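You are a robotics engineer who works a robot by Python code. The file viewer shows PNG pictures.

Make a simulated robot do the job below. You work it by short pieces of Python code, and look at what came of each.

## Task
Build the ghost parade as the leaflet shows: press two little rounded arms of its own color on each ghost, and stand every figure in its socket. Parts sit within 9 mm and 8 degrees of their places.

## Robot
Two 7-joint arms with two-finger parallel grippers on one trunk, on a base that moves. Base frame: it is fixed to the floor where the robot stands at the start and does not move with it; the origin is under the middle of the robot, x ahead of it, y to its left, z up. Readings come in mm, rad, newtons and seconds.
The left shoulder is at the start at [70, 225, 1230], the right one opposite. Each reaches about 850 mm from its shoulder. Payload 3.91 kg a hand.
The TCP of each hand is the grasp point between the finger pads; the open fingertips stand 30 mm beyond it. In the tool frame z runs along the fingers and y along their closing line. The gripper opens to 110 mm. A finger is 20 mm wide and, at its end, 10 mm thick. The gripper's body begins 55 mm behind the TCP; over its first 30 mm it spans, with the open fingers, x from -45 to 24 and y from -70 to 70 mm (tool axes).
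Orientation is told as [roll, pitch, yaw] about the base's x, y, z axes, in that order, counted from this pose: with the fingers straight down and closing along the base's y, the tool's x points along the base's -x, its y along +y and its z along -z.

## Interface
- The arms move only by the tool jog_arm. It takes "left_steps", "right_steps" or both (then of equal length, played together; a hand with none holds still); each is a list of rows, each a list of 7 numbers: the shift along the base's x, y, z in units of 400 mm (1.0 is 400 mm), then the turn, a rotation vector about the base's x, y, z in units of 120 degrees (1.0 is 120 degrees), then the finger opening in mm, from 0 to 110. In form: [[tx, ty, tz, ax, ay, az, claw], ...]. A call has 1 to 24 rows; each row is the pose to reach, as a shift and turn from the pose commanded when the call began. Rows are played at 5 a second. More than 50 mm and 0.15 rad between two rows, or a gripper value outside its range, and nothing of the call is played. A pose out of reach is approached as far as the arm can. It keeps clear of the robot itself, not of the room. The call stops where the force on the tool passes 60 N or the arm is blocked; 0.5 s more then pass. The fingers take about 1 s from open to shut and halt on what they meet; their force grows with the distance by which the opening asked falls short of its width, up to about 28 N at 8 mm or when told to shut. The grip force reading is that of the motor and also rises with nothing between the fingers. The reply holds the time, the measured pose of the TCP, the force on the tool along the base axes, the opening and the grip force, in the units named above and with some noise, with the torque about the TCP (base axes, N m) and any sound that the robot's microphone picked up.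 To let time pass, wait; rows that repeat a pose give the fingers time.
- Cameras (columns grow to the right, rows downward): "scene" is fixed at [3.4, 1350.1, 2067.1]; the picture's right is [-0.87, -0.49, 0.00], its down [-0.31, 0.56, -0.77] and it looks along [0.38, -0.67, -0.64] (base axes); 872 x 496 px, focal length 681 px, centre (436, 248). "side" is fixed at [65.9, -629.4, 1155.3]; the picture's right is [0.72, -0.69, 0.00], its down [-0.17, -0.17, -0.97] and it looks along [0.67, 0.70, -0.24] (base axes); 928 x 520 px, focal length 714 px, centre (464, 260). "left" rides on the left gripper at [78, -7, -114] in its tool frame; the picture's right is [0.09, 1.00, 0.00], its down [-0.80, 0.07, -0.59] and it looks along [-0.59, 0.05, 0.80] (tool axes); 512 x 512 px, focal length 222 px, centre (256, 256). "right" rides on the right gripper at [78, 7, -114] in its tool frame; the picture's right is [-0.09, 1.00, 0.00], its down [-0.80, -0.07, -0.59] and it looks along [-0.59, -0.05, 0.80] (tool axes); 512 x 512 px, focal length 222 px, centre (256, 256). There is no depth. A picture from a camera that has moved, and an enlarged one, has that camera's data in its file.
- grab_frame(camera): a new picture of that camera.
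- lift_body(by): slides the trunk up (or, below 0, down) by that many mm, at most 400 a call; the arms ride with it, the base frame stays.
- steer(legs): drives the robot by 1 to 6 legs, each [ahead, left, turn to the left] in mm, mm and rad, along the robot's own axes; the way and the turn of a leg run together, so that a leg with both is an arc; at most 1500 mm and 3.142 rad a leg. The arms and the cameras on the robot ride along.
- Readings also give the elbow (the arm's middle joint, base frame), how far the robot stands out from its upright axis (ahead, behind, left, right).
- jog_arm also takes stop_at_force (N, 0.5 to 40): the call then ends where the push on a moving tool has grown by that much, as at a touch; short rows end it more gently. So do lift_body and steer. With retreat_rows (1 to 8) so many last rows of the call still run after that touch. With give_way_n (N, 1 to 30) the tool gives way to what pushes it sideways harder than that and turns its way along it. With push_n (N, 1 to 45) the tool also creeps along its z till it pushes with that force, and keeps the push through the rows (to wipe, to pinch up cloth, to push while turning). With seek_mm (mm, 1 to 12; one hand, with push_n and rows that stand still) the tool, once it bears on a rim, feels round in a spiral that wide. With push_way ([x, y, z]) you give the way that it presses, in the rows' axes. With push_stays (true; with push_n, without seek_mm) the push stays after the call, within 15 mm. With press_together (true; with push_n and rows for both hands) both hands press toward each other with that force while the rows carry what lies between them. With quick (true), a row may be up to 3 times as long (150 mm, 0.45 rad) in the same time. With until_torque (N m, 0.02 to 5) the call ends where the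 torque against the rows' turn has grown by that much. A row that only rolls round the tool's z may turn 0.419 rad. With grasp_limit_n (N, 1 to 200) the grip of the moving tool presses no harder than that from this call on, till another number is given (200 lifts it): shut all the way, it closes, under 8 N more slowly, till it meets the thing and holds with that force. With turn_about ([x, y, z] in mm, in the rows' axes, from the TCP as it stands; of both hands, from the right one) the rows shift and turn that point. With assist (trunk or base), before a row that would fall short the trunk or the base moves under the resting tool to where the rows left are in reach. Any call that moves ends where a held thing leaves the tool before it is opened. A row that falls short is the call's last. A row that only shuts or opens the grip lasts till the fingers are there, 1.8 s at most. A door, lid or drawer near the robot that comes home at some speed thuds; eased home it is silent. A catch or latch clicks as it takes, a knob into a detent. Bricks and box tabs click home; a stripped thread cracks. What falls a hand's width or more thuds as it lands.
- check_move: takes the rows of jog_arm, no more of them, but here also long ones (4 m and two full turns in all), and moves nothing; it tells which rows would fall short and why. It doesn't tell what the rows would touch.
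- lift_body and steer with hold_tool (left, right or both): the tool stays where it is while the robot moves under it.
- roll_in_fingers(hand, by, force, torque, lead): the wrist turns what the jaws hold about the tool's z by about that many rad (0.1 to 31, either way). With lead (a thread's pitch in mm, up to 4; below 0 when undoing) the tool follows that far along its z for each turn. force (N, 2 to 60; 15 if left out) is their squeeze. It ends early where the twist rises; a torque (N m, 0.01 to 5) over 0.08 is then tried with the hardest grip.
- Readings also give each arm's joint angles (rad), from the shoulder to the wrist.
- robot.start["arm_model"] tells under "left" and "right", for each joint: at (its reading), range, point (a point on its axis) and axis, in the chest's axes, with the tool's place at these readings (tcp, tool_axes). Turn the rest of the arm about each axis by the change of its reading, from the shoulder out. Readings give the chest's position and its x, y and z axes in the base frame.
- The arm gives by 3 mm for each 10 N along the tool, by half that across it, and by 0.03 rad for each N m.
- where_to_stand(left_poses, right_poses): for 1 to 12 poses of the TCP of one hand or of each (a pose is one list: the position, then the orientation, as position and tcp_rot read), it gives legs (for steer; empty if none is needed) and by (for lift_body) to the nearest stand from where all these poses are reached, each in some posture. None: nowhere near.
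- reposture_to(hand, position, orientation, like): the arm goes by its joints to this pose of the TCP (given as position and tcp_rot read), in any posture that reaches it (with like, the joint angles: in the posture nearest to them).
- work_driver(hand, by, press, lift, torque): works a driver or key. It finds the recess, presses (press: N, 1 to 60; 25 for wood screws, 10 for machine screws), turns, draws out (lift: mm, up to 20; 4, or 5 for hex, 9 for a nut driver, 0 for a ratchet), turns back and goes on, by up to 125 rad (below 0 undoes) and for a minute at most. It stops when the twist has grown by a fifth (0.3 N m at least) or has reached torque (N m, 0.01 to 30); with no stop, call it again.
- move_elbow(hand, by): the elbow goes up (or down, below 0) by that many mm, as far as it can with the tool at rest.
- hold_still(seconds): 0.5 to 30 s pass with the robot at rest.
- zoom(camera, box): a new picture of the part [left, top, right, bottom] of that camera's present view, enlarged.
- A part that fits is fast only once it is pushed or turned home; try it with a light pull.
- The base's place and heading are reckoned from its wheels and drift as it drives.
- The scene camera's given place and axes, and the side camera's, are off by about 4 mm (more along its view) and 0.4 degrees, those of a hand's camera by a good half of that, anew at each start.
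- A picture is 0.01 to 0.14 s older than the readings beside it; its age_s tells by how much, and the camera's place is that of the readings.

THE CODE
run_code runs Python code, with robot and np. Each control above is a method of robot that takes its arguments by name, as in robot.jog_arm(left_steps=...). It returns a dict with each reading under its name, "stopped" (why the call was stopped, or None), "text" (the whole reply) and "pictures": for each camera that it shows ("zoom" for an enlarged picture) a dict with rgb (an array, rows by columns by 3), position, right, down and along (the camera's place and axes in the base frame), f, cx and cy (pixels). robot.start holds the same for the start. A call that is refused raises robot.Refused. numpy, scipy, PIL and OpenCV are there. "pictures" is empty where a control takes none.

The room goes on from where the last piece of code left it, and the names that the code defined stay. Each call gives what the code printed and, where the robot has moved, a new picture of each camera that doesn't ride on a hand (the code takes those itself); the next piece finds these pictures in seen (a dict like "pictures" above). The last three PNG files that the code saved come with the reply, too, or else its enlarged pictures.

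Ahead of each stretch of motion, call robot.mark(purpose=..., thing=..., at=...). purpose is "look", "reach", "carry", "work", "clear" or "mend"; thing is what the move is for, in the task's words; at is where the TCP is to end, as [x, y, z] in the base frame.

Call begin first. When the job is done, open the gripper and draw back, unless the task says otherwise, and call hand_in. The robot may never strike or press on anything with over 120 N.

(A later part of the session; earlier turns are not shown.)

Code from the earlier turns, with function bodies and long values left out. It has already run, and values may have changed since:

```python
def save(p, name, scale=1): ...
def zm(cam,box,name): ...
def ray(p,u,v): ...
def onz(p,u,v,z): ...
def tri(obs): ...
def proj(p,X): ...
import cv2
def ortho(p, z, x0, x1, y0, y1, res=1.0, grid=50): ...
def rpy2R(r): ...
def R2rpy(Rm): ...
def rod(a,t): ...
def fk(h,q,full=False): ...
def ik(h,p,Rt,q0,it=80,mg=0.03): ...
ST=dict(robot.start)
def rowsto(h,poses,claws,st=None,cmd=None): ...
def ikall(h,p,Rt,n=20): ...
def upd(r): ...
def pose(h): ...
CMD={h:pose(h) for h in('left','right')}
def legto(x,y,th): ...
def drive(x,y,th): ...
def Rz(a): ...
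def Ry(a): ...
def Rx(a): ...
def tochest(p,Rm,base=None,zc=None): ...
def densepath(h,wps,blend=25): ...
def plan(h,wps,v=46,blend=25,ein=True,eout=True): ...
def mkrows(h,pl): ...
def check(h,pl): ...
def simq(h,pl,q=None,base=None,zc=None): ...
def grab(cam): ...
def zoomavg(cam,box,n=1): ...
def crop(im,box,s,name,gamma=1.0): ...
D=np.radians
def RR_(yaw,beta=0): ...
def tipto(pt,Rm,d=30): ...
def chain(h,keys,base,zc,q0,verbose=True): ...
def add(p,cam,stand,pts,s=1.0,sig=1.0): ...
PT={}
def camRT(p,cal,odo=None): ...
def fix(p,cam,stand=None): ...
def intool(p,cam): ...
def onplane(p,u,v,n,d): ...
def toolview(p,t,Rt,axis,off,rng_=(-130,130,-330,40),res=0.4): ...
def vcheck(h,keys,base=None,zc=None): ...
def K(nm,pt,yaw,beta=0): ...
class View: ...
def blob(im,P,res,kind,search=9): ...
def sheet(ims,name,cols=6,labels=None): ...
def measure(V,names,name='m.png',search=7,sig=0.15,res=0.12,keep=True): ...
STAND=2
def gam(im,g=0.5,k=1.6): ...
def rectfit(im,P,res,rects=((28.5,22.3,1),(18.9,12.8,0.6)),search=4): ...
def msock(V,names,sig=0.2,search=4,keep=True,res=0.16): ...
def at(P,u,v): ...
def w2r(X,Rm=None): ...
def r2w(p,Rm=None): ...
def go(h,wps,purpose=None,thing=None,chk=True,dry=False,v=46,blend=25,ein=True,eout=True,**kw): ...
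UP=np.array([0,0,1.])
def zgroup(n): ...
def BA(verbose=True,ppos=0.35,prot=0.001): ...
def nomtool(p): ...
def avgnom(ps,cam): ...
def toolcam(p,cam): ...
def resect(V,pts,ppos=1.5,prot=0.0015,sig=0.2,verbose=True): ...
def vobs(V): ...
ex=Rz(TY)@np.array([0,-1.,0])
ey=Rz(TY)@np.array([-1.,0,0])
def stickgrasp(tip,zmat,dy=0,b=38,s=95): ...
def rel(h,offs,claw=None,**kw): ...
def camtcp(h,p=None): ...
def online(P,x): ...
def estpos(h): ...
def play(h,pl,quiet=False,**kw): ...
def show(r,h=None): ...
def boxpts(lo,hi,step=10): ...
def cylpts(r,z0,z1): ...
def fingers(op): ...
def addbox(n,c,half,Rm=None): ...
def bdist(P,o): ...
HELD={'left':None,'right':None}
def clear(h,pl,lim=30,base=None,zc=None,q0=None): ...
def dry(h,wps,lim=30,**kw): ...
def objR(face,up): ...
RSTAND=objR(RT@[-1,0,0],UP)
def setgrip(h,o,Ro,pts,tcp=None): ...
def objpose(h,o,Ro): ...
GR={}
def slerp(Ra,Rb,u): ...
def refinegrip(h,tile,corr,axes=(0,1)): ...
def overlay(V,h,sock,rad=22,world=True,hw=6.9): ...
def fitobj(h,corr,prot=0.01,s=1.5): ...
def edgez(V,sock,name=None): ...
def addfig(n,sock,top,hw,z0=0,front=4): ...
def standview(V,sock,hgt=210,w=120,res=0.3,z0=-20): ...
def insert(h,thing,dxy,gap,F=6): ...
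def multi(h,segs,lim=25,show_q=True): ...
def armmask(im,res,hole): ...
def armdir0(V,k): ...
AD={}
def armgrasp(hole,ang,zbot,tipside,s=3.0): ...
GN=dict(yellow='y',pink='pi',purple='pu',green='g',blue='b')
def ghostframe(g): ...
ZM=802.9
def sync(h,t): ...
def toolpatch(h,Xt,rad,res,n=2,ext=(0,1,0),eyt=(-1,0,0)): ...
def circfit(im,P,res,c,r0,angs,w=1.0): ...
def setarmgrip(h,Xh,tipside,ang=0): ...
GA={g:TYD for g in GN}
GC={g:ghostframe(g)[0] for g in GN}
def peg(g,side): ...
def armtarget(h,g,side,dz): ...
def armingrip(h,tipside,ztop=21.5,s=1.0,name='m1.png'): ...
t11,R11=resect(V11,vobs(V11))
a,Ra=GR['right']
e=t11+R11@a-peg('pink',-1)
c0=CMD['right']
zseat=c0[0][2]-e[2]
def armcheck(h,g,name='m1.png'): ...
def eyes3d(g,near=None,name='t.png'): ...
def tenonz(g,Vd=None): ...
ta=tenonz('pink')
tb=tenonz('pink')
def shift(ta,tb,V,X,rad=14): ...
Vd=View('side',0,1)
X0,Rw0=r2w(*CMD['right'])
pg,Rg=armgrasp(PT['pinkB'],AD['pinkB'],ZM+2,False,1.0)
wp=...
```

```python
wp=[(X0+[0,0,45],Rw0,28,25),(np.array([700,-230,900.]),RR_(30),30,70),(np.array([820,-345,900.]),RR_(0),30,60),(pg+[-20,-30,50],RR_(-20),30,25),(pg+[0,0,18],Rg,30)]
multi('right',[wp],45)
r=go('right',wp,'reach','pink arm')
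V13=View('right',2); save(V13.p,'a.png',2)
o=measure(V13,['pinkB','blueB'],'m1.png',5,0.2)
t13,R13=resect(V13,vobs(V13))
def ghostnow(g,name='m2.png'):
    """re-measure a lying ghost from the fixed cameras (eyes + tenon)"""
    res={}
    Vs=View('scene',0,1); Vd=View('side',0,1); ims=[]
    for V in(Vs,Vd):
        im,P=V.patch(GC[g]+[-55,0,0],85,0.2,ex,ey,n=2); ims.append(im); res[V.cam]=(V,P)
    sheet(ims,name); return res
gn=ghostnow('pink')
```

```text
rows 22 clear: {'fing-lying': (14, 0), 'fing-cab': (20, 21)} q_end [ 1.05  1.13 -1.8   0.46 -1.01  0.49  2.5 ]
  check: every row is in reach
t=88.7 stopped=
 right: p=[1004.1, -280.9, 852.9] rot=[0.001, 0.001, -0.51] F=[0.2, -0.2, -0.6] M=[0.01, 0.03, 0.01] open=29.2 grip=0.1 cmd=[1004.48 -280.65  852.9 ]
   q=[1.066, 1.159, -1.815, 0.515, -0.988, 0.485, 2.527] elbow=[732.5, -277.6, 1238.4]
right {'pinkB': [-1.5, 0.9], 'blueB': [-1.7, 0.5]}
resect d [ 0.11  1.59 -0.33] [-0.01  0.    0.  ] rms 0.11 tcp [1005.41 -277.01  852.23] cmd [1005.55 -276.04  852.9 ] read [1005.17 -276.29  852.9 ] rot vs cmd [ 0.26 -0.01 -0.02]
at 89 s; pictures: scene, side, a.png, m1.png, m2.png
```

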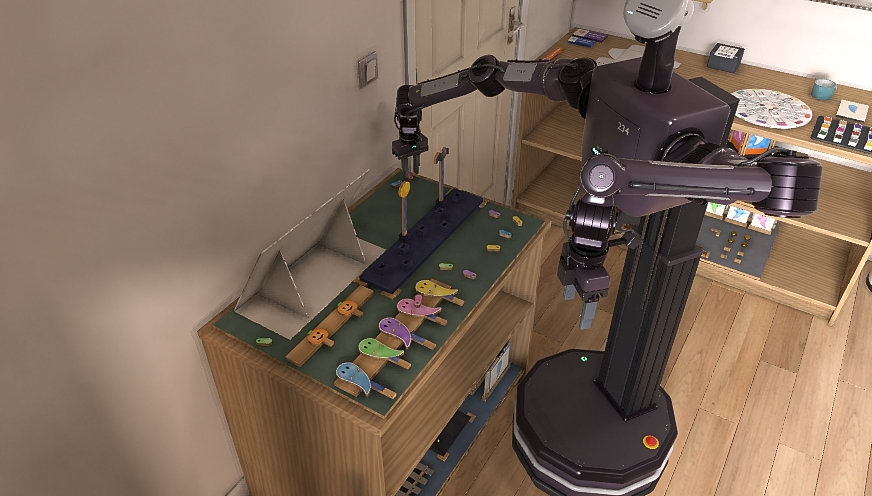

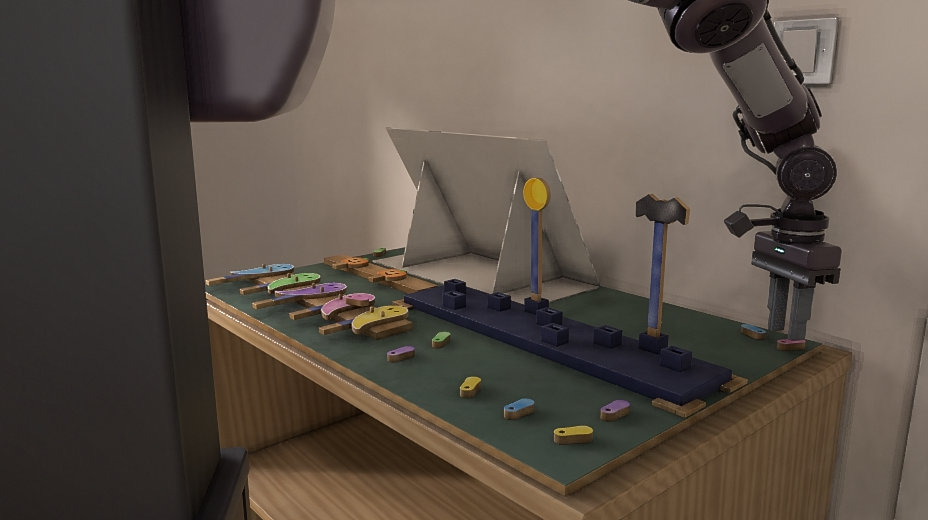

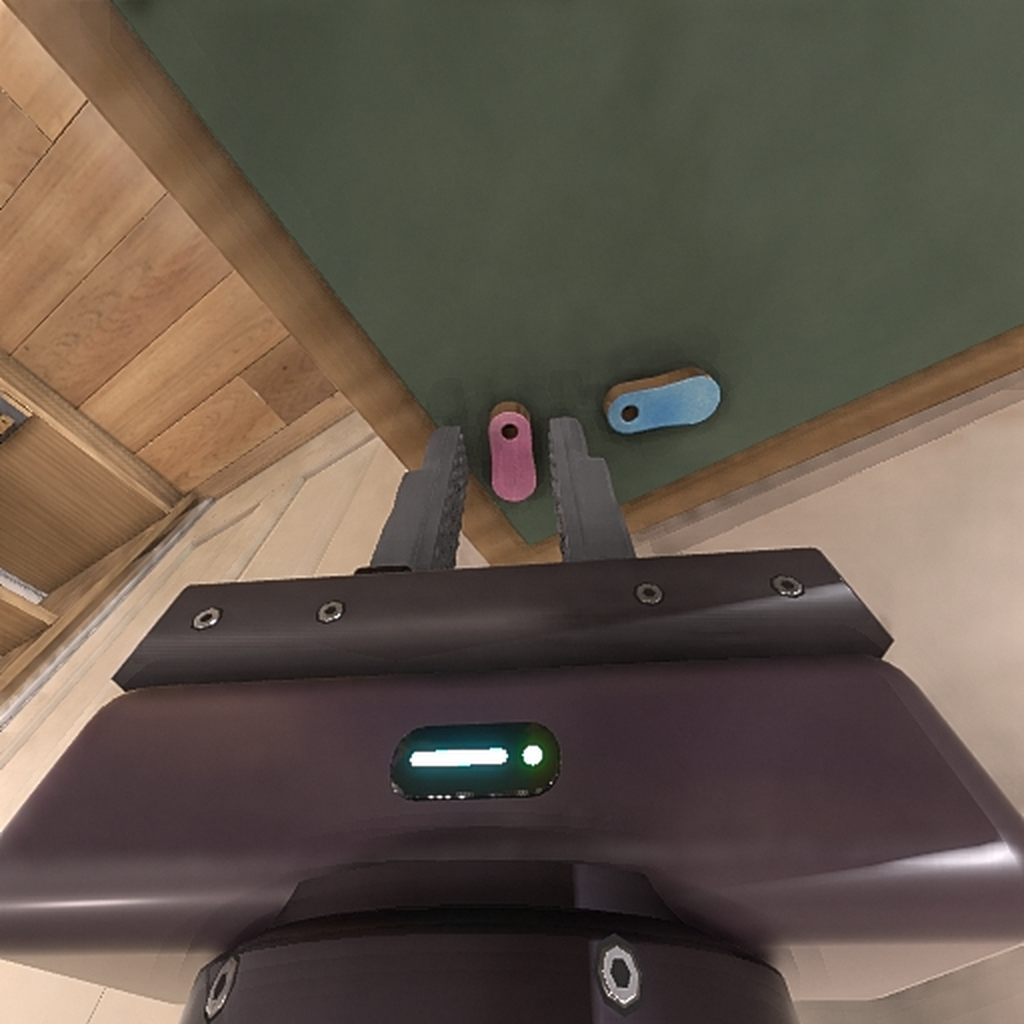

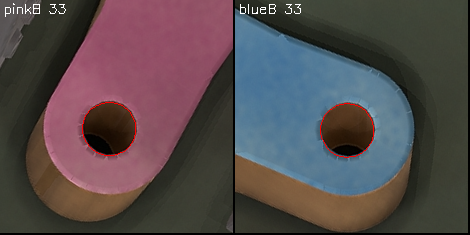

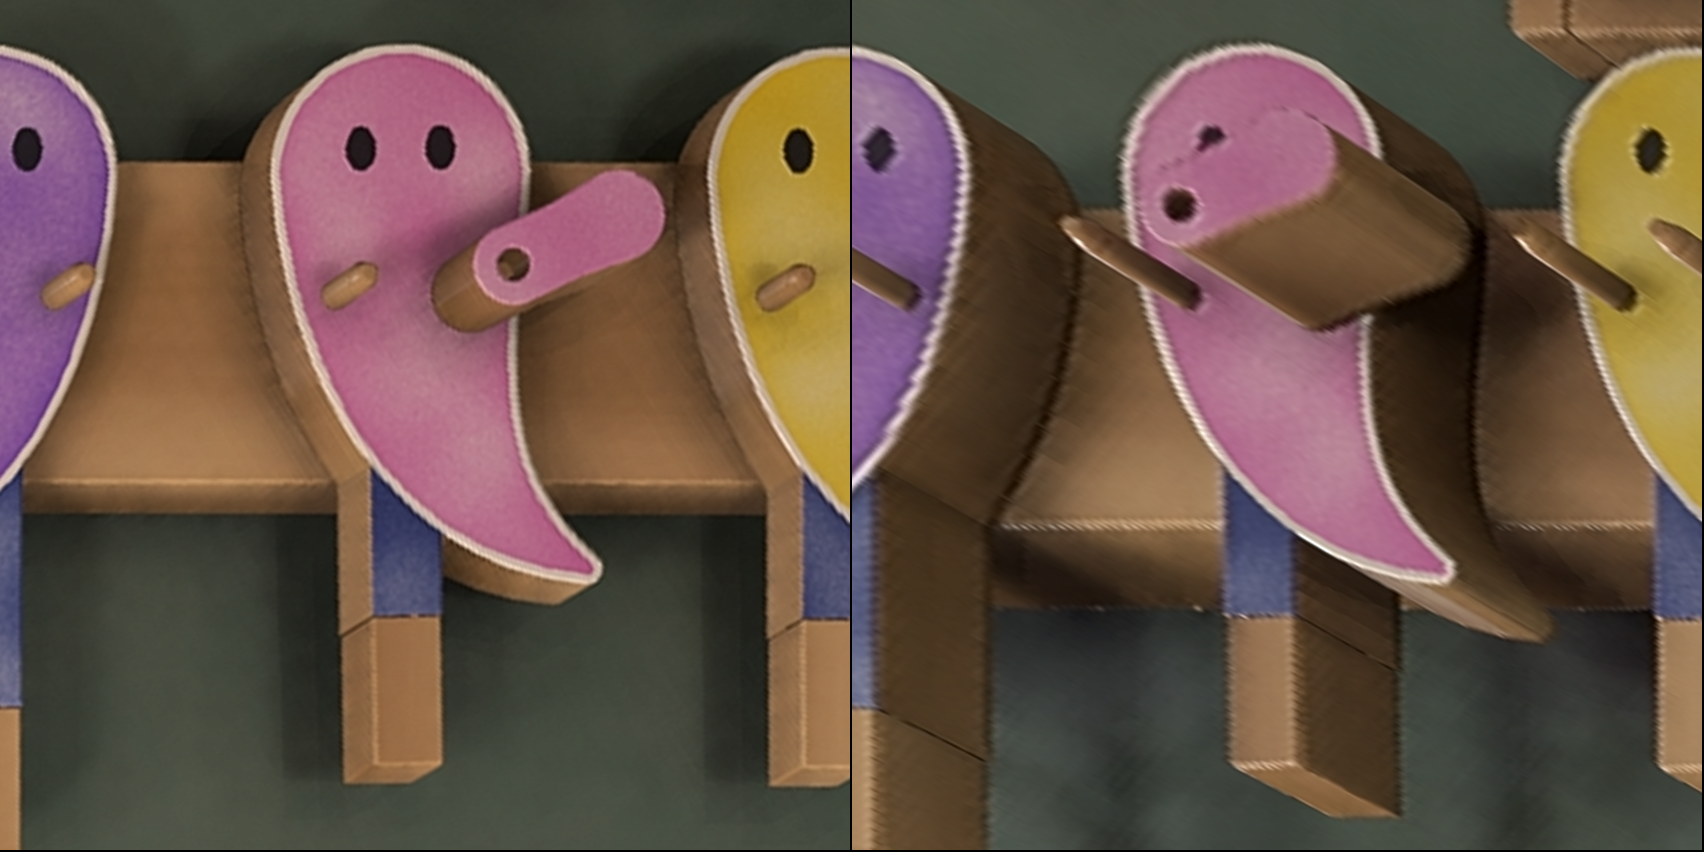

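```python
EY={g:(GN[g]+'eL',GN[g]+'eR') for g in GN}; VER={g:1 for g in GN}
def updateghost(g,V=None):
    V=V or View('scene',0,1); o=measure(V,EY[g],'t.png',7,keep=False)
    VER[g]+=1; new=(f'{GN[g]}{VER[g]}eL',f'{GN[g]}{VER[g]}eR')
    for k,k2 in zip(EY[g],new): PT[k2]=o[k]; V.obs(k2,o[k],0.1)
    EY[g]=new; a,b=PT[new[0]],PT[new[1]]; v=a-b; c=(a+b)/2; print('moved',c-GC[g]); GC[g]=c; GA[g]=np.degrees(np.arctan2(-v[0],v[1]))
    # stick direction from the blue paint's centre line near the tenon
    Ls={'blue':141.2,'purple':141.2}.get(g,123.1); Rg_=Rz(D(GA[g])); X=c+Rg_@[-(Ls-35),0,0]
    im,P=V.patch(X,14,0.1,Rg_@[0,-1,0],Rg_@[-1,0,0],n=2); f=im.astype(float); pr=(f[120:165,:,2]-f[120:165,:,0]).mean(0); m=pr>0.5*(pr[130:150].mean()+min(pr[40:55].mean(),0)); 
    gr=np.gradient(cv2.GaussianBlur(pr.reshape(-1,1),(0,0),2).ravel()); l=30+gr[30:110].argmax()
    Xs=at(P,l+0.5+70,142); u=c-Xs; a2=np.degrees(np.arctan2(u[1],u[0])); print(g,c,'eyes angle',round(GA[g],2),'stick angle',round(a2,2))
    if abs(a2-GA[g])<1.2: GA[g]=a2
updateghost('pink')
def pickarm(h,k,tipside,t,thing,s=1.0):
    sync(h,t); pg,Rg=armgrasp(PT[k],AD[k],ZM+2.3,tipside,s)
    go(h,[(pg+[0,0,11],Rg,28,5),(pg,Rg,28)],'reach',thing,v=12,quiet=True)
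    rel(h,[[0,0,0]],0)
    Xh,ang=armingrip(h,tipside); setarmgrip(h,Xh,tipside,ang*0.5); return Xh
pickarm('right','pinkB',False,t13,'pink arm')
```

```text
scene {'pieL': [0.4, 2.5], 'pieR': [0.6, 2.5]}
moved [0.5  2.48 0.  ]
pink [698.69 264.71 822.9 ] eyes angle -1.58 stick angle -1.68
t=90.8 stopped=
 right: p=[1005.2, -280.5, 835.8] rot=[0.0, 0.0, -0.511] F=[0.3, 0.5, -0.2] M=[-0.03, 0.0, 0.03] open=15.4 grip=28.3 cmd=[1004.48 -280.65  835.2 ]
   q=[1.011, 1.08, -1.838, 0.403, -0.948, 0.55, 2.541] elbow=[728.7, -255.1, 1220.6]
hole [ 0.96  0.19 21.5 ] 3.23 hub [ 0.99  0.19 21.5 ] 7.98 tip [-22.11  -0.33  21.5 ] 8.85 L 39.93 z from size 21.7 ang 1.3 -> [ 0.89  0.18 21.66]
at 91 s; pictures: scene, side, t.png, m1.png
```

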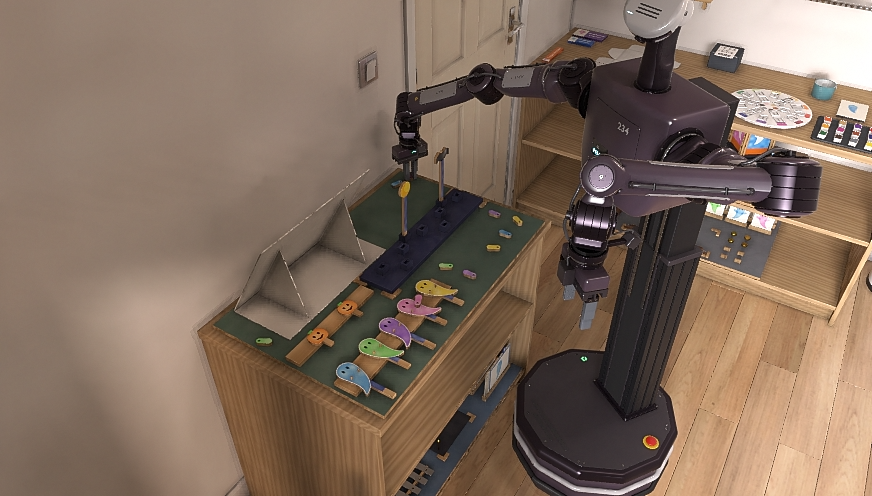

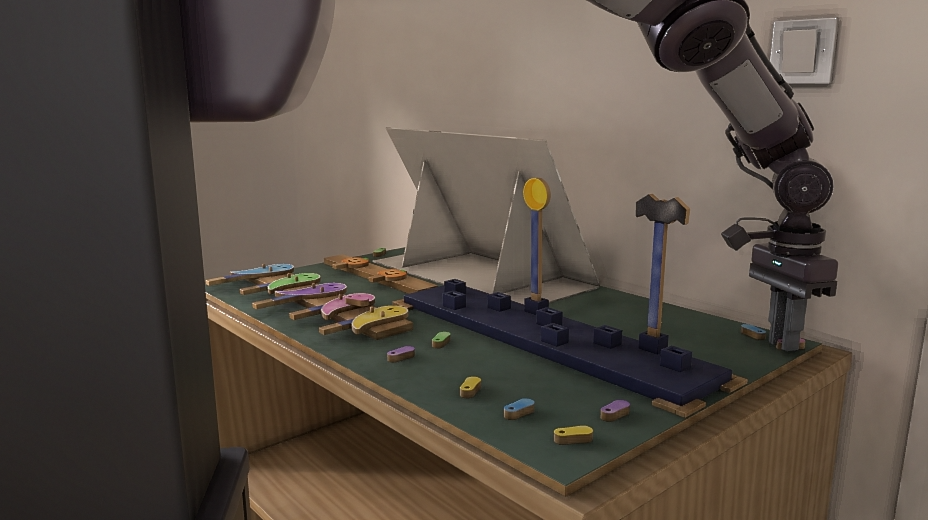

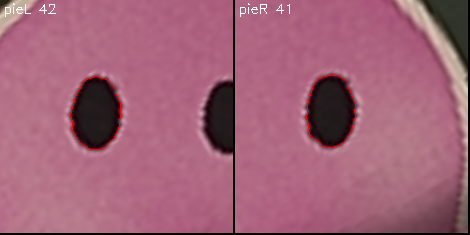

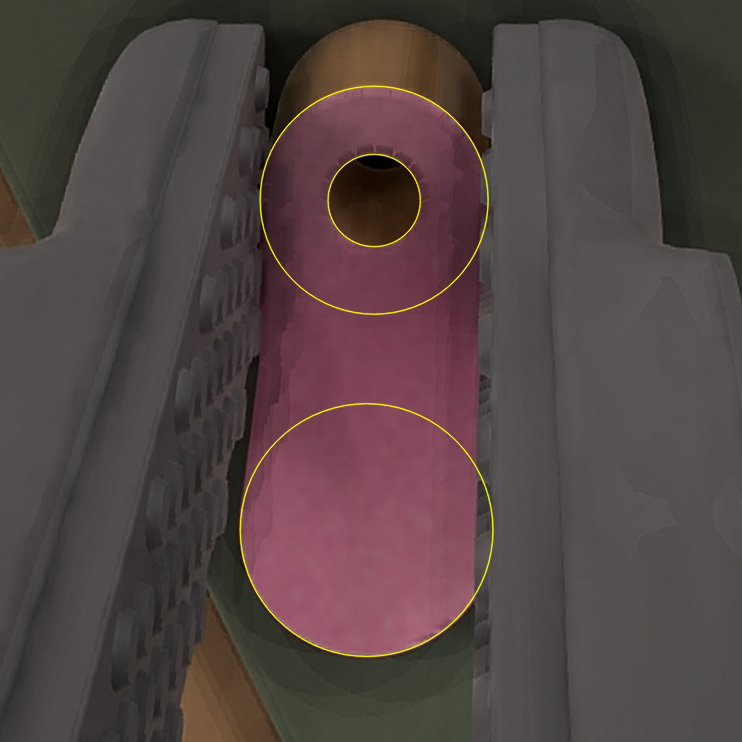

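```python
X0,Rw0=r2w(*CMD['right']); ph,Rh=armtarget('right','pink',1,13)
wp=[(X0+[-12,-22,55],RR_(-22),0,25),(np.array([820,-345,900.]),RR_(0),0,60),(np.array([700,-230,900.]),RR_(30),0,70),(ph+[0,-12,22],Rh,0,20),(ph,Rh,0)]
multi('right',[wp],40)
r=go('right',wp,'carry','pink arm')
def aim(h,g,side,others,name='m2.png'):
    V=View(h,STAND); names=list(EY[g])+[k for x in others for k in (EY[x] if x in EY else [x])]
    o=measure(V,names,name,4,0.15,keep=False)
    med=np.median([o[k]-PT[k] for k in o],0); good=[k for k in o if np.linalg.norm(o[k]-PT[k]-med)<1.3]
    print('using',good)
    for k in good: V.obs(k,o[k],0.1 if k in EY[g] else 0.25)
    t,Rt=resect(V,vobs(V)); a,Ra=GR[h]; e=t+Rt@a-peg(g,side); dirw=Rt@Ra[:,0]
    print('hole - peg',e,'arm angle',round(np.degrees(np.arctan2(dirw[1],dirw[0]))-GA[g],1),'tilt',np.degrees(Rt[:2,2]))
    return V,t,e
V14,t14,e=aim('right','pink',1,['yellow']); save(V14.p,'a.png',2)
```

```text
rows 22 clear: {'held-lying': (4, 21), 'fing-lying': (6, 21), 'held-cab': (21, 0), 'fing-cab': (23, 0), 'held-Sgreen': (38, 7)} q_end [ 1.28  0.13 -1.69  0.68 -1.25 -0.06  1.94]
  check: every row is in reach
t=95.7 stopped=
 right: p=[670.1, 279.1, 866.8] rot=[-0.001, -0.003, 1.104] F=[0.5, 0.1, -0.1] M=[0.02, -0.01, 0.01] open=15.4 grip=27.9 cmd=[673.47 277.62 867.55]
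   q=[1.279, 0.171, -1.677, 0.766, -1.251, -0.091, 1.979] elbow=[644.4, 1.4, 1222.7]
right {'pi2eL': [0.8, -1.0], 'pi2eR': [0.8, -1.0], 'yeL': [0.8, -1.1], 'yeR': [0.9, -1.1]}
using ['pi2eL', 'pi2eR', 'yeL', 'yeR']
resect d [1.17 0.31 0.35] [-0.01  0.    0.02] rms 0.11 tcp [666.32 280.73 866.37] cmd [670.45 279.78 867.55] read [667.07 281.24 866.8 ] rot vs cmd [ 0.06 -0.13 -0.2 ]
hole - peg [-4.06  0.99 11.81] arm angle 64.8 tilt [0.13 0.06]
at 96 s; pictures: scene, side, m2.png, a.png
```

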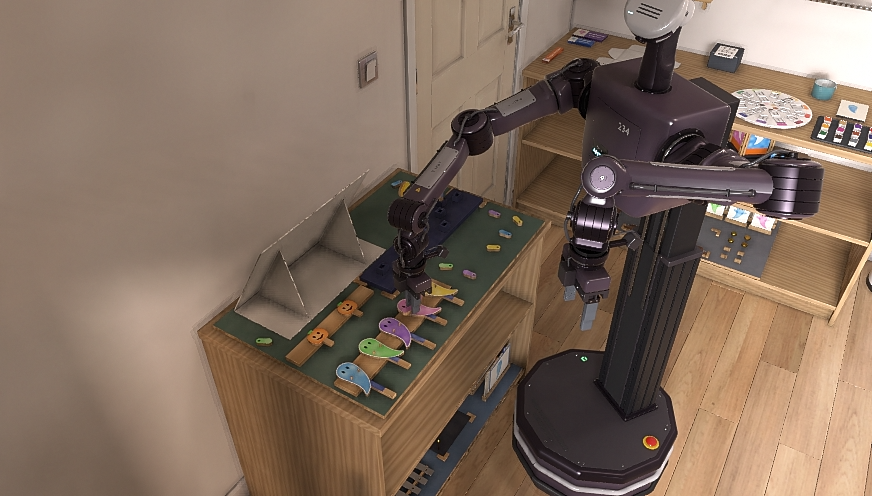

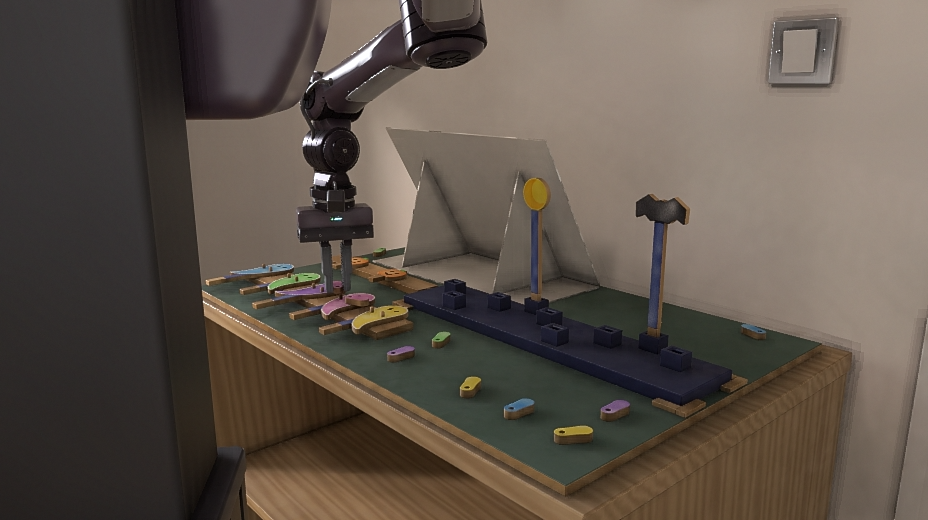

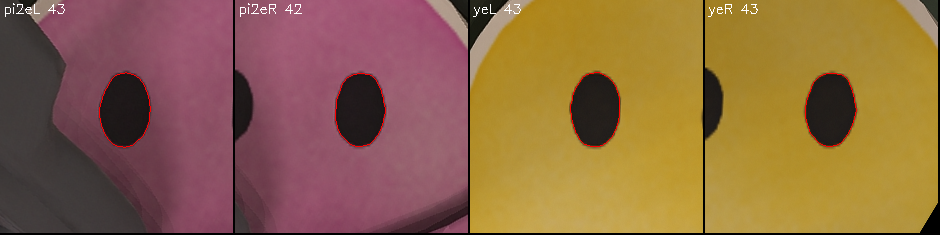

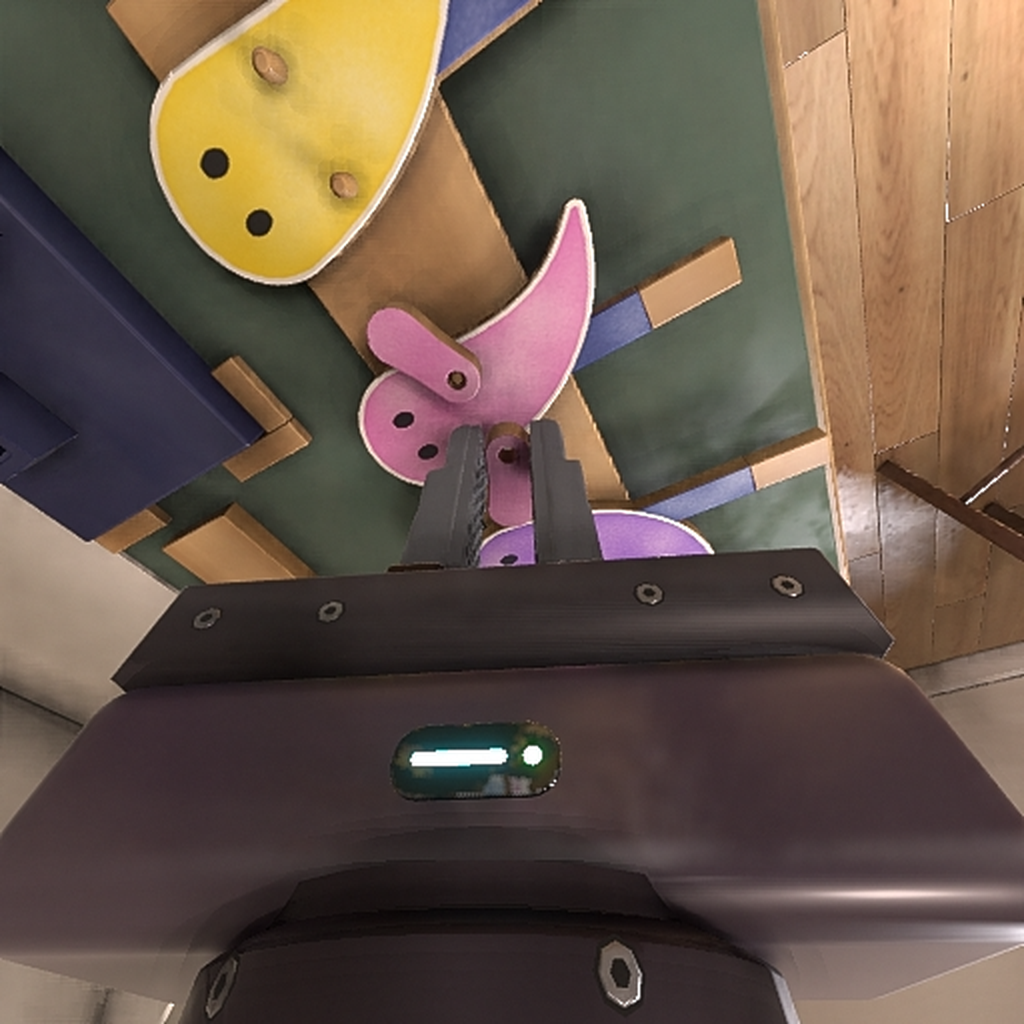

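```python
robot.mark(purpose='work',thing='pink arm',at=[float(x) for x in CMD['right'][0]+[0,0,-13]])
r=rel('right',[[1.0,-0.25,-0.3],[2.0,-0.5,-0.6]])
V15,t15,e=aim('right','pink',1,['yellow'])
```

```text
t=97.1 stopped=
 right: p=[674.1, 275.2, 866.0] rot=[-0.001, -0.003, 1.104] F=[0.3, 0.3, -1.2] M=[-0.04, -0.01, 0.0] open=15.4 grip=28.2 cmd=[675.47 277.12 866.95]
   q=[1.278, 0.178, -1.677, 0.766, -1.248, -0.091, 1.97] elbow=[648.7, -2.3, 1226.5]
right {'pi2eL': [0.2, 0.9], 'pi2eR': [0.0, 0.6], 'yeL': [-0.1, 0.5], 'yeR': [-0.1, 0.5]}
using ['pi2eL', 'pi2eR', 'yeL', 'yeR']
resect d [-0.46 -0.52  0.11] [ 0.03  0.02 -0.07] rms 0.52 tcp [670.94 278.47 865.48] cmd [672.45 279.29 866.95] read [671.09 277.37 866.  ] rot vs cmd [ 0.11 -0.06 -0.27]
hole - peg [ 0.52 -1.25 10.93] arm angle 64.7 tilt [0.06 0.11]
at 97 s; pictures: scene, side, m2.png
```

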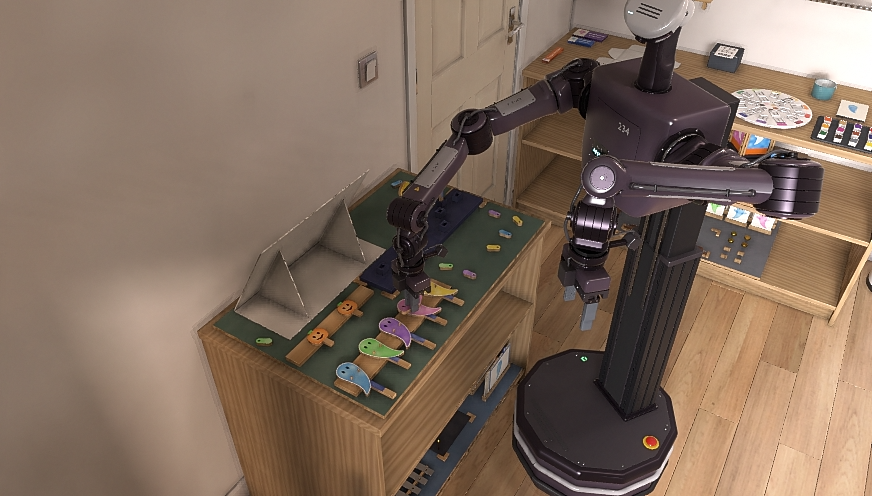

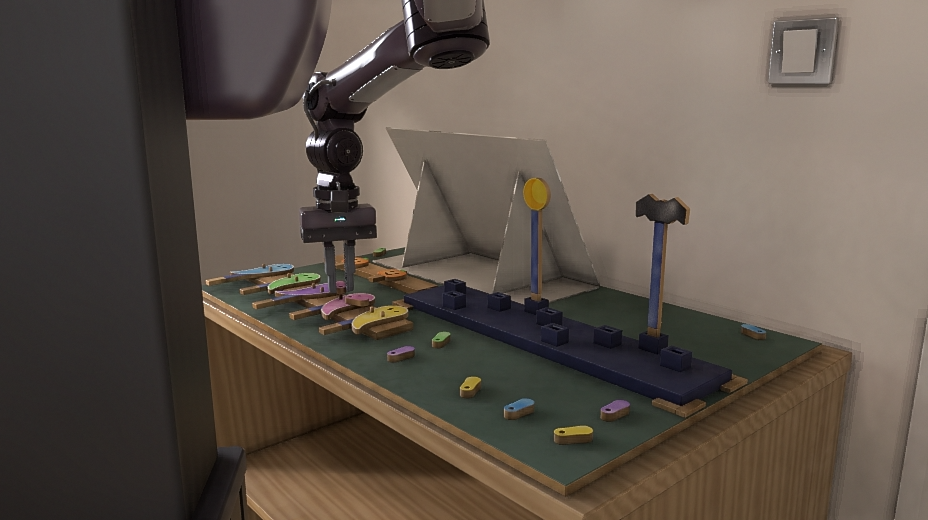

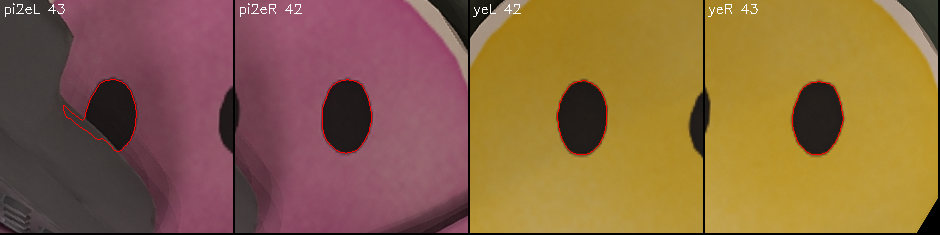

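```python
print(ST['chest position'],ST['chest axes'])
r=upd(robot.hold_still(seconds=0.6)); print(ST['chest position'],ST['chest axes'],ST['right_position'])
V16,t16,e=aim('right','pink',1,['yellow'])
```

```text
[229.6, -118.3, 1312.1] [[0.6085, 0.7935, -0.0044], [-0.7935, 0.6085, -0.001], [0.0018, 0.0041, 1.0]]
[229.5, -118.2, 1312.1] [[0.6085, 0.7935, -0.0044], [-0.7935, 0.6085, -0.0012], [0.0018, 0.0042, 1.0]] [674.3, 275.1, 866.0]
right {'pi2eL': [0.5, 0.7], 'pi2eR': [0.1, 0.6], 'yeL': [-0.0, 0.4], 'yeR': [-0.1, 0.4]}
using ['pi2eL', 'pi2eR', 'yeL', 'yeR']
resect d [-0.32 -0.53  0.08] [ 0.04  0.03 -0.08] rms 0.59 tcp [671.11 278.38 865.56] cmd [672.45 279.29 866.95] read [671.3  277.27 866.  ] rot vs cmd [ 0.08 -0.07 -0.26]
hole - peg [ 0.69 -1.35 11.01] arm angle 64.7 tilt [0.07 0.08]
at 98 s; pictures: scene, side, m2.png
```

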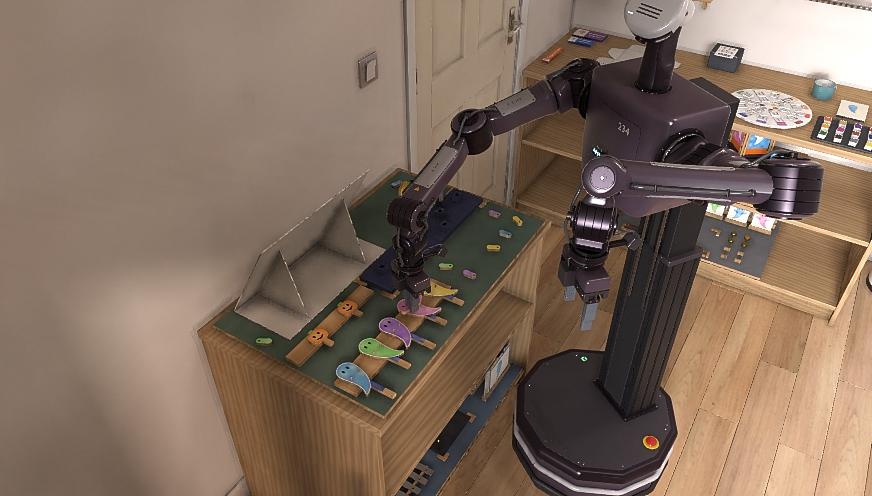

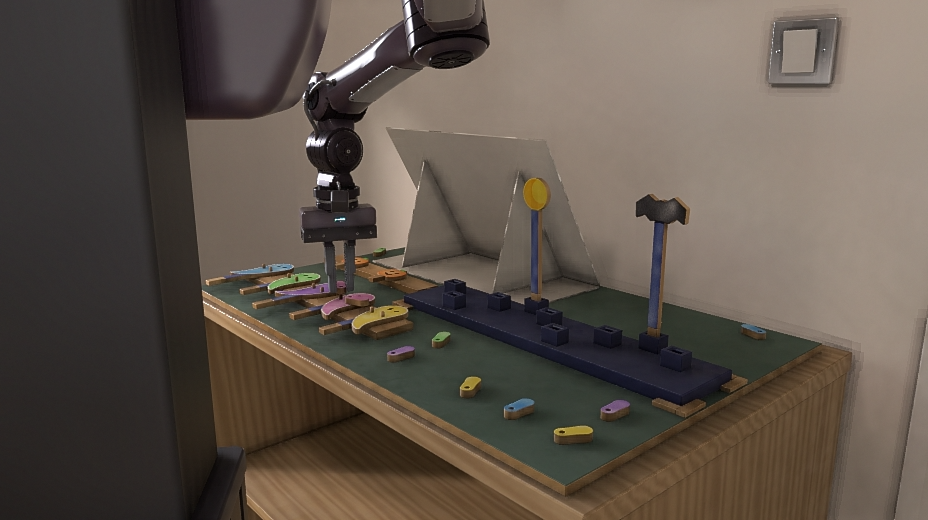

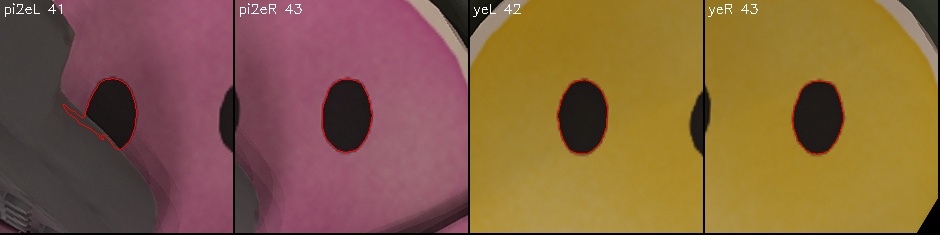

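```python
def pressarm(h,e,thing,k=0.7):
    c0=CMD[h]; g=e[2]; d=-k*e[:2]
    robot.mark(purpose='work',thing=thing,at=[float(x) for x in c0[0]+[*d,-g]])
    zs=[max(0.5,g-10),g-8.3,g-6.5,g-4.5,g-2.5,g-0.5,g+1.5,g+3.3,g+5,g+5]
    z0=estpos(h)[2]
    r=rel(h,[[d[0],d[1],-z] for z in zs],stop_at_force=14)
    print('went down',round(z0-estpos(h)[2],1),'of',round(g,1)); return r
r=pressarm('right',e,'pink arm')
im,P=toolpatch('right',[0,0,21],34,0.08); Vd=View('side',0,1); ta=tenonz('pink',Vd); sheet([im,ta['rgb']],'m1.png')
```

```text
t=99.8 stopped=
 right: p=[675.0, 277.9, 854.7] rot=[-0.001, -0.003, 1.104] F=[-0.7, -1.4, 5.6] M=[-0.03, 0.03, -0.02] open=15.4 grip=28.2 cmd=[674.99 278.06 850.94]
   q=[1.26, 0.143, -1.689, 0.693, -1.227, -0.077, 1.937] elbow=[635.0, 5.9, 1217.6]
  EXTRA: ['heard: snap']
went down 11.3 of 11.0
at 100 s; pictures: scene, side, m1.png
```

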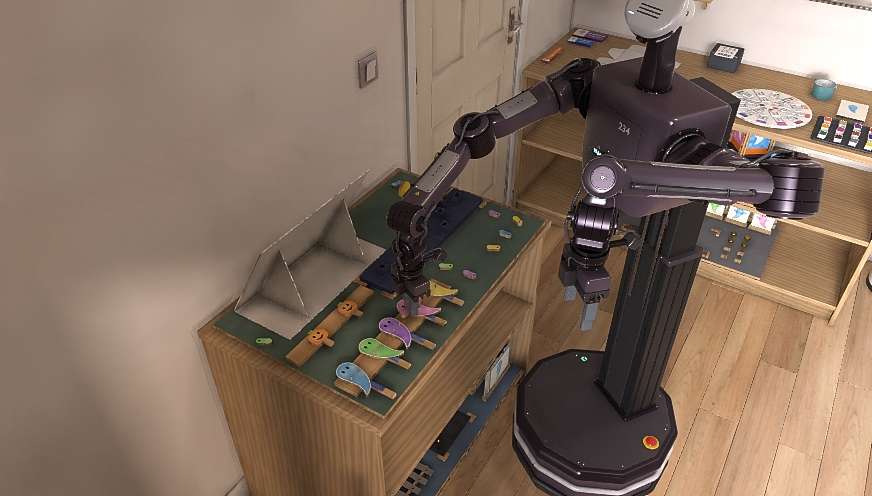

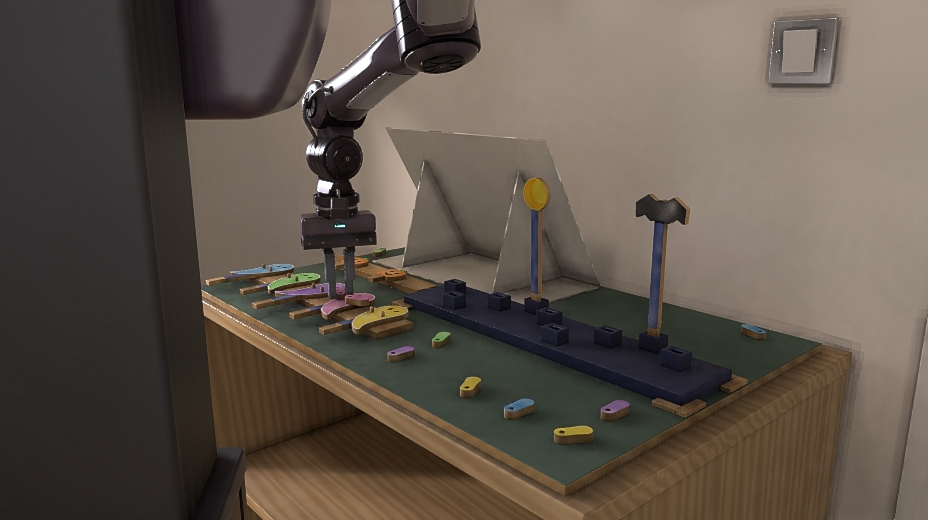

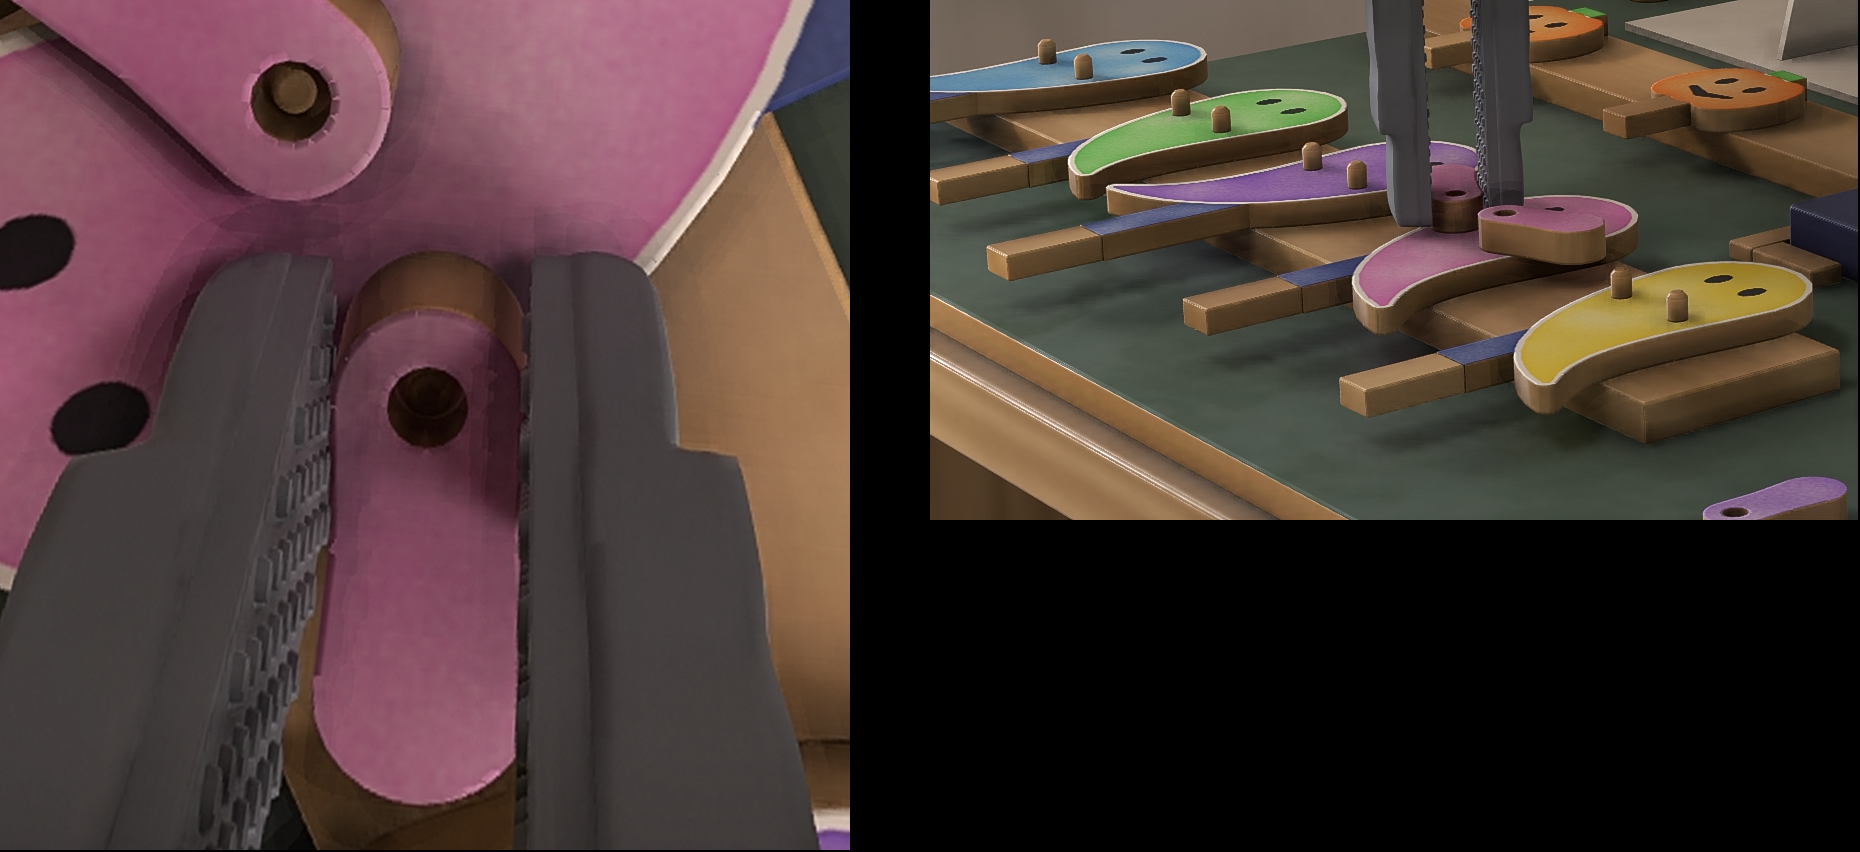

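```python
def pulltest(h,g,ta,Vd,thing,op=28):
    F=max(0,ST[h+'_contact_force'][2]); up=F/2.3+3.5
    Ls={'blue':141.2,'purple':141.2}.get(g,123.1); X=GC[g]+Rz(D(GA[g]))@[-Ls,-6,0]
    rel(h,[[0,0,up/2],[0,0,up]],quiet=True)
    tb=tenonz(g,Vd); s=shift(ta,tb,Vd,X); print('pull: tenon moved (right, up)',s,'F',ST[h+'_contact_force'])
    if s[1]<1.0: sheet([ta['rgb'],tb['rgb']],'m1.png',1); return False
    rel(h,[[0,0,-s[1]*0.6],[0,0,-s[1]-0.7]],quiet=True); print('set down F',ST[h+'_contact_force'])
    robot.mark(purpose='clear',thing=thing,at=[float(x) for x in CMD[h][0]+[0,0,40]])
    rel(h,[[0,0,0]],op,quiet=True); HELD[h]=None; return True
print(pulltest('right','pink',ta,Vd,'pink arm'))
LS={g:(141.2 if g in('blue','purple') else 123.1) for g in GN}
def ghostgrasp(g,headside,b=12,sc=20.3):
    Rg_=Rz(D(GA[g])); Rm=RR_(GA[g]+180,-b) if headside else RR_(GA[g],b)
    st=sc+10*np.cos(D(b)); n=0.8+(31.5-st)*np.tan(D(b))
    tip=GC[g]+Rg_@[st-29.2,0,n-8]; return tip-30*Rm[:,2],Rm
def ghostobj(g): Rg_=Rz(D(GA[g])); return GC[g]+Rg_@[-LS[g],0,-4],objR(UP,Rg_[:,0])
def ghostseq(g,headside,b=12):
    p,Rm=ghostgrasp(g,headside,b); o,Ro=ghostobj(g); a,Ra=Rm.T@(o-p),Rm.T@Ro
    Rs=RSTAND@Ra.T; ps=PT['S'+g]+[0,0,10]-Rs@a
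    return [('pre',p+[10,0,60],Rm),(g,p,Rm),('up',p+[-10,0,70],Rm),('front',ps+[-70,0,15],Rs),('hover',ps,Rs),('in',ps-[0,0,30],Rs),('back',ps+[-70,0,-15],Rs)]
def KK(nm,p,yaw): return (nm,np.array(p,float),RR_(yaw))
for base,zc in(([240,330,0.35],1310),([240,330,0.35],1230)):
    print('RIGHT',base,zc)
    s=[KK('bluepeg',[679,537,855],62)]+ghostseq('blue',True)+[KK('yelA',[595,-82,860],207)]
    s2=[KK('ypeg',[665,190,855],62)]+ghostseq('yellow',False)+[KK('purA',[603,61,860],-3)]
    s3=[KK('ppeg',[673,360,855],62)]+ghostseq('purple',True)+[KK('grA',[677,58,860],207)]
    for x in(s,s2,s3): print('  ',vcheck('right',x,base,zc))
    if zc==1310:
        for x in(s,s2,s3): chain('right',x,base,zc,ST['right_joint angles'])
```

```text
pull: tenon moved (right, up) [0.3 1.1] F [-0.5, -0.3, -0.6]
set down F [0.5, 0.6, 0.1]
True
RIGHT [240, 330, 0.35] 1310
   row 5, 6, 7, 8, 9 (row 5: joint 3, 5 at its end (1 is at the shoulder); short by 141.0 mm and 0.628 rad; another posture of the arm reaches the last pose; with assist the robot looks for a place from which the rows are in reach)
   row 8 (row 8: joint 5 at its end (1 is at the shoulder); short by 19.0 mm and 0.0 rad; another posture of the arm reaches the last pose; with assist the robot looks for a place from which the rows are in reach)
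   every row is in reach
bluepeg    e=0.000 worst=0.000 [ 1.24 -0.04 -1.75  1.   -1.25 -0.19  1.88] elbow [ 641.  269. 1210.] j5 [ 693.  534. 1119.]
pre        e=0.000 worst=0.000 [ 1.53 -0.09 -2.17  0.92 -1.07  0.53 -0.08] elbow [ 650.  286. 1289.] j5 [ 742.  525. 1162.]
blue       e=0.000 worst=0.000 [ 1.4  -0.16 -2.24  0.78 -1.    0.51 -0.09] elbow [ 636.  300. 1249.] j5 [ 733.  526. 1103.]
up         e=0.000 worst=0.000 [ 1.56 -0.05 -2.11  1.04 -1.09  0.46 -0.02] elbow [ 657.  275. 1297.] j5 [ 726.  523. 1174.]
front      e=0.057 worst=0.057 [ 1.57  1.15 -2.56  2.25 -1.46 -2.    0.63] elbow [ 604.  -64. 1294.] j5 [ 584.  144. 1099.]
hover      e=0.106 worst=0.106 [ 1.56  0.96 -2.56  2.03 -1.46 -1.89  0.75] elbow [ 639.  -20. 1292.] j5 [ 632.  162. 1072.]
in         e=0.091 worst=0.091 [ 1.46  0.89 -2.56  1.93 -1.46 -1.9   0.83] elbow [ 647.   -3. 1273.] j5 [ 633.  160. 1040.]
back       e=0.047 worst=0.052 [ 1.49  1.07 -2.56  2.15 -1.46 -2.    0.72] elbow [ 618.  -46. 1281.] j5 [ 588.  143. 1070.]
yelA       e=0.000 worst=0.565 [ 1.38  1.94 -2.15  1.92 -0.83 -0.17 -1.8 ] elbow [ 397. -157. 1317.] j5 [ 598.  -94. 1124.]
ypeg       e=0.000 worst=0.000 [ 1.17  1.13 -1.8   1.95 -1.07 -0.36  1.59] elbow [ 601.  -58. 1250.] j5 [ 689.  178. 1115.]
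pre        e=0.001 worst=0.001 [ 1.23  1.09 -1.63  1.73 -1.36 -0.03  2.59] elbow [ 613.  -47. 1258.] j5 [ 768.  173. 1164.]
yellow     e=0.000 worst=0.000 [ 1.13  1.03 -1.68  1.64 -1.21 -0.08  2.54] elbow [ 616.  -36. 1236.] j5 [ 761.  171. 1103.]
up         e=0.000 worst=0.000 [ 1.23  1.14 -1.62  1.83 -1.37 -0.04  2.64] elbow [ 605.  -58. 1262.] j5 [ 749.  173. 1174.]
front      e=0.001 worst=0.001 [ 0.86  1.64 -2.36  2.06  1.46 -0.43  1.18] elbow [ 476. -144. 1304.] j5 [ 462.  -40. 1039.]
hover      e=0.000 worst=0.000 [ 0.95  1.58 -2.26  1.9   1.23 -0.51  1.33] elbow [ 492. -138. 1293.] j5 [ 535.  -46. 1026.]
in         e=0.000 worst=0.000 [ 0.91  1.46 -2.3   1.79  1.3  -0.55  1.37] elbow [ 516. -125. 1271.] j5 [537. -50. 996.]
back       e=0.001 worst=0.001 [-0.8   1.5  -0.71  1.95  1.46 -0.42  1.19] elbow [ 476. -142. 1275.] j5 [ 462.  -39. 1009.]
purA       e=0.000 worst=0.001 [-0.92  2.13 -0.22  2.16 -0.34 -0.23  2.63] elbow [ 602.  -51. 1389.] j5 [ 617.   52. 1123.]
ppeg       e=0.000 worst=0.000 [ 1.21  0.57 -1.75  1.66 -1.22 -0.33  1.9 ] elbow [ 667.   90. 1215.] j5 [ 697.  356. 1116.]
pre        e=0.000 worst=0.000 [ 1.52  0.55 -1.99  1.53 -1.17  0.18 -0.2 ] elbow [ 684.  102. 1289.] j5 [ 761.  348. 1166.]
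purple     e=0.000 worst=0.000 [ 1.4   0.49 -2.03  1.43 -1.06  0.13 -0.23] elbow [ 681.  116. 1257.] j5 [ 755.  347. 1106.]
up         e=0.000 worst=0.000 [ 1.53  0.58 -1.97  1.62 -1.18  0.16 -0.14] elbow [ 683.   93. 1293.] j5 [ 743.  346. 1176.]
front      e=0.000 worst=0.001 [ 1.57  2.33 -2.54  1.98  0.69  0.05 -1.92] elbow [ 278. -136. 1293.] j5 [ 455. -109. 1071.]
hover      e=0.001 worst=0.001 [ 1.99  2.39 -2.56  1.84  0.35  0.03 -2.06] elbow [ 284. -120. 1208.] j5 [ 525. -111. 1056.]
in         e=0.008 worst=0.008 [ 2.19  2.56 -2.56  1.77  0.15  0.11 -2.23] elbow [ 270.  -86. 1154.] j5 [ 527. -108. 1032.]
back       e=0.009 worst=0.009 [ 1.86  2.56 -2.56  1.92  0.38  0.16 -2.12] elbow [ 232.  -99. 1223.] j5 [ 458. -105. 1048.]
grA        e=0.000 worst=0.000 [ 1.65  1.46 -2.35  1.92 -0.9  -0.22 -1.3 ] elbow [ 535. -118. 1300.] j5 [ 688.   46. 1123.]
RIGHT [240, 330, 0.35] 1230
   row 5, 6, 7, 8, 9 (row 5: joint 3, 4, 5 at its end (1 is at the shoulder); short by 131.0 mm and 0.559 rad; another posture of the arm reaches the last pose; with assist the robot looks for a place from which the rows are in reach)
   row 5 (row 5: joint 2, 4 at its end (1 is at the shoulder); short by 77.0 mm and 0.576 rad; another posture of the arm reaches the last pose; with assist the robot looks for a place from which the rows are in reach)
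   row 5 (row 5: joint 4, 5 at its end (1 is at the shoulder); short by 205.0 mm and 0.855 rad; another posture of the arm reaches the last pose; with assist the robot looks for a place from which the rows are in reach)
at 102 s; pictures: scene, side, 701_zoom.png, 702_zoom.png
```

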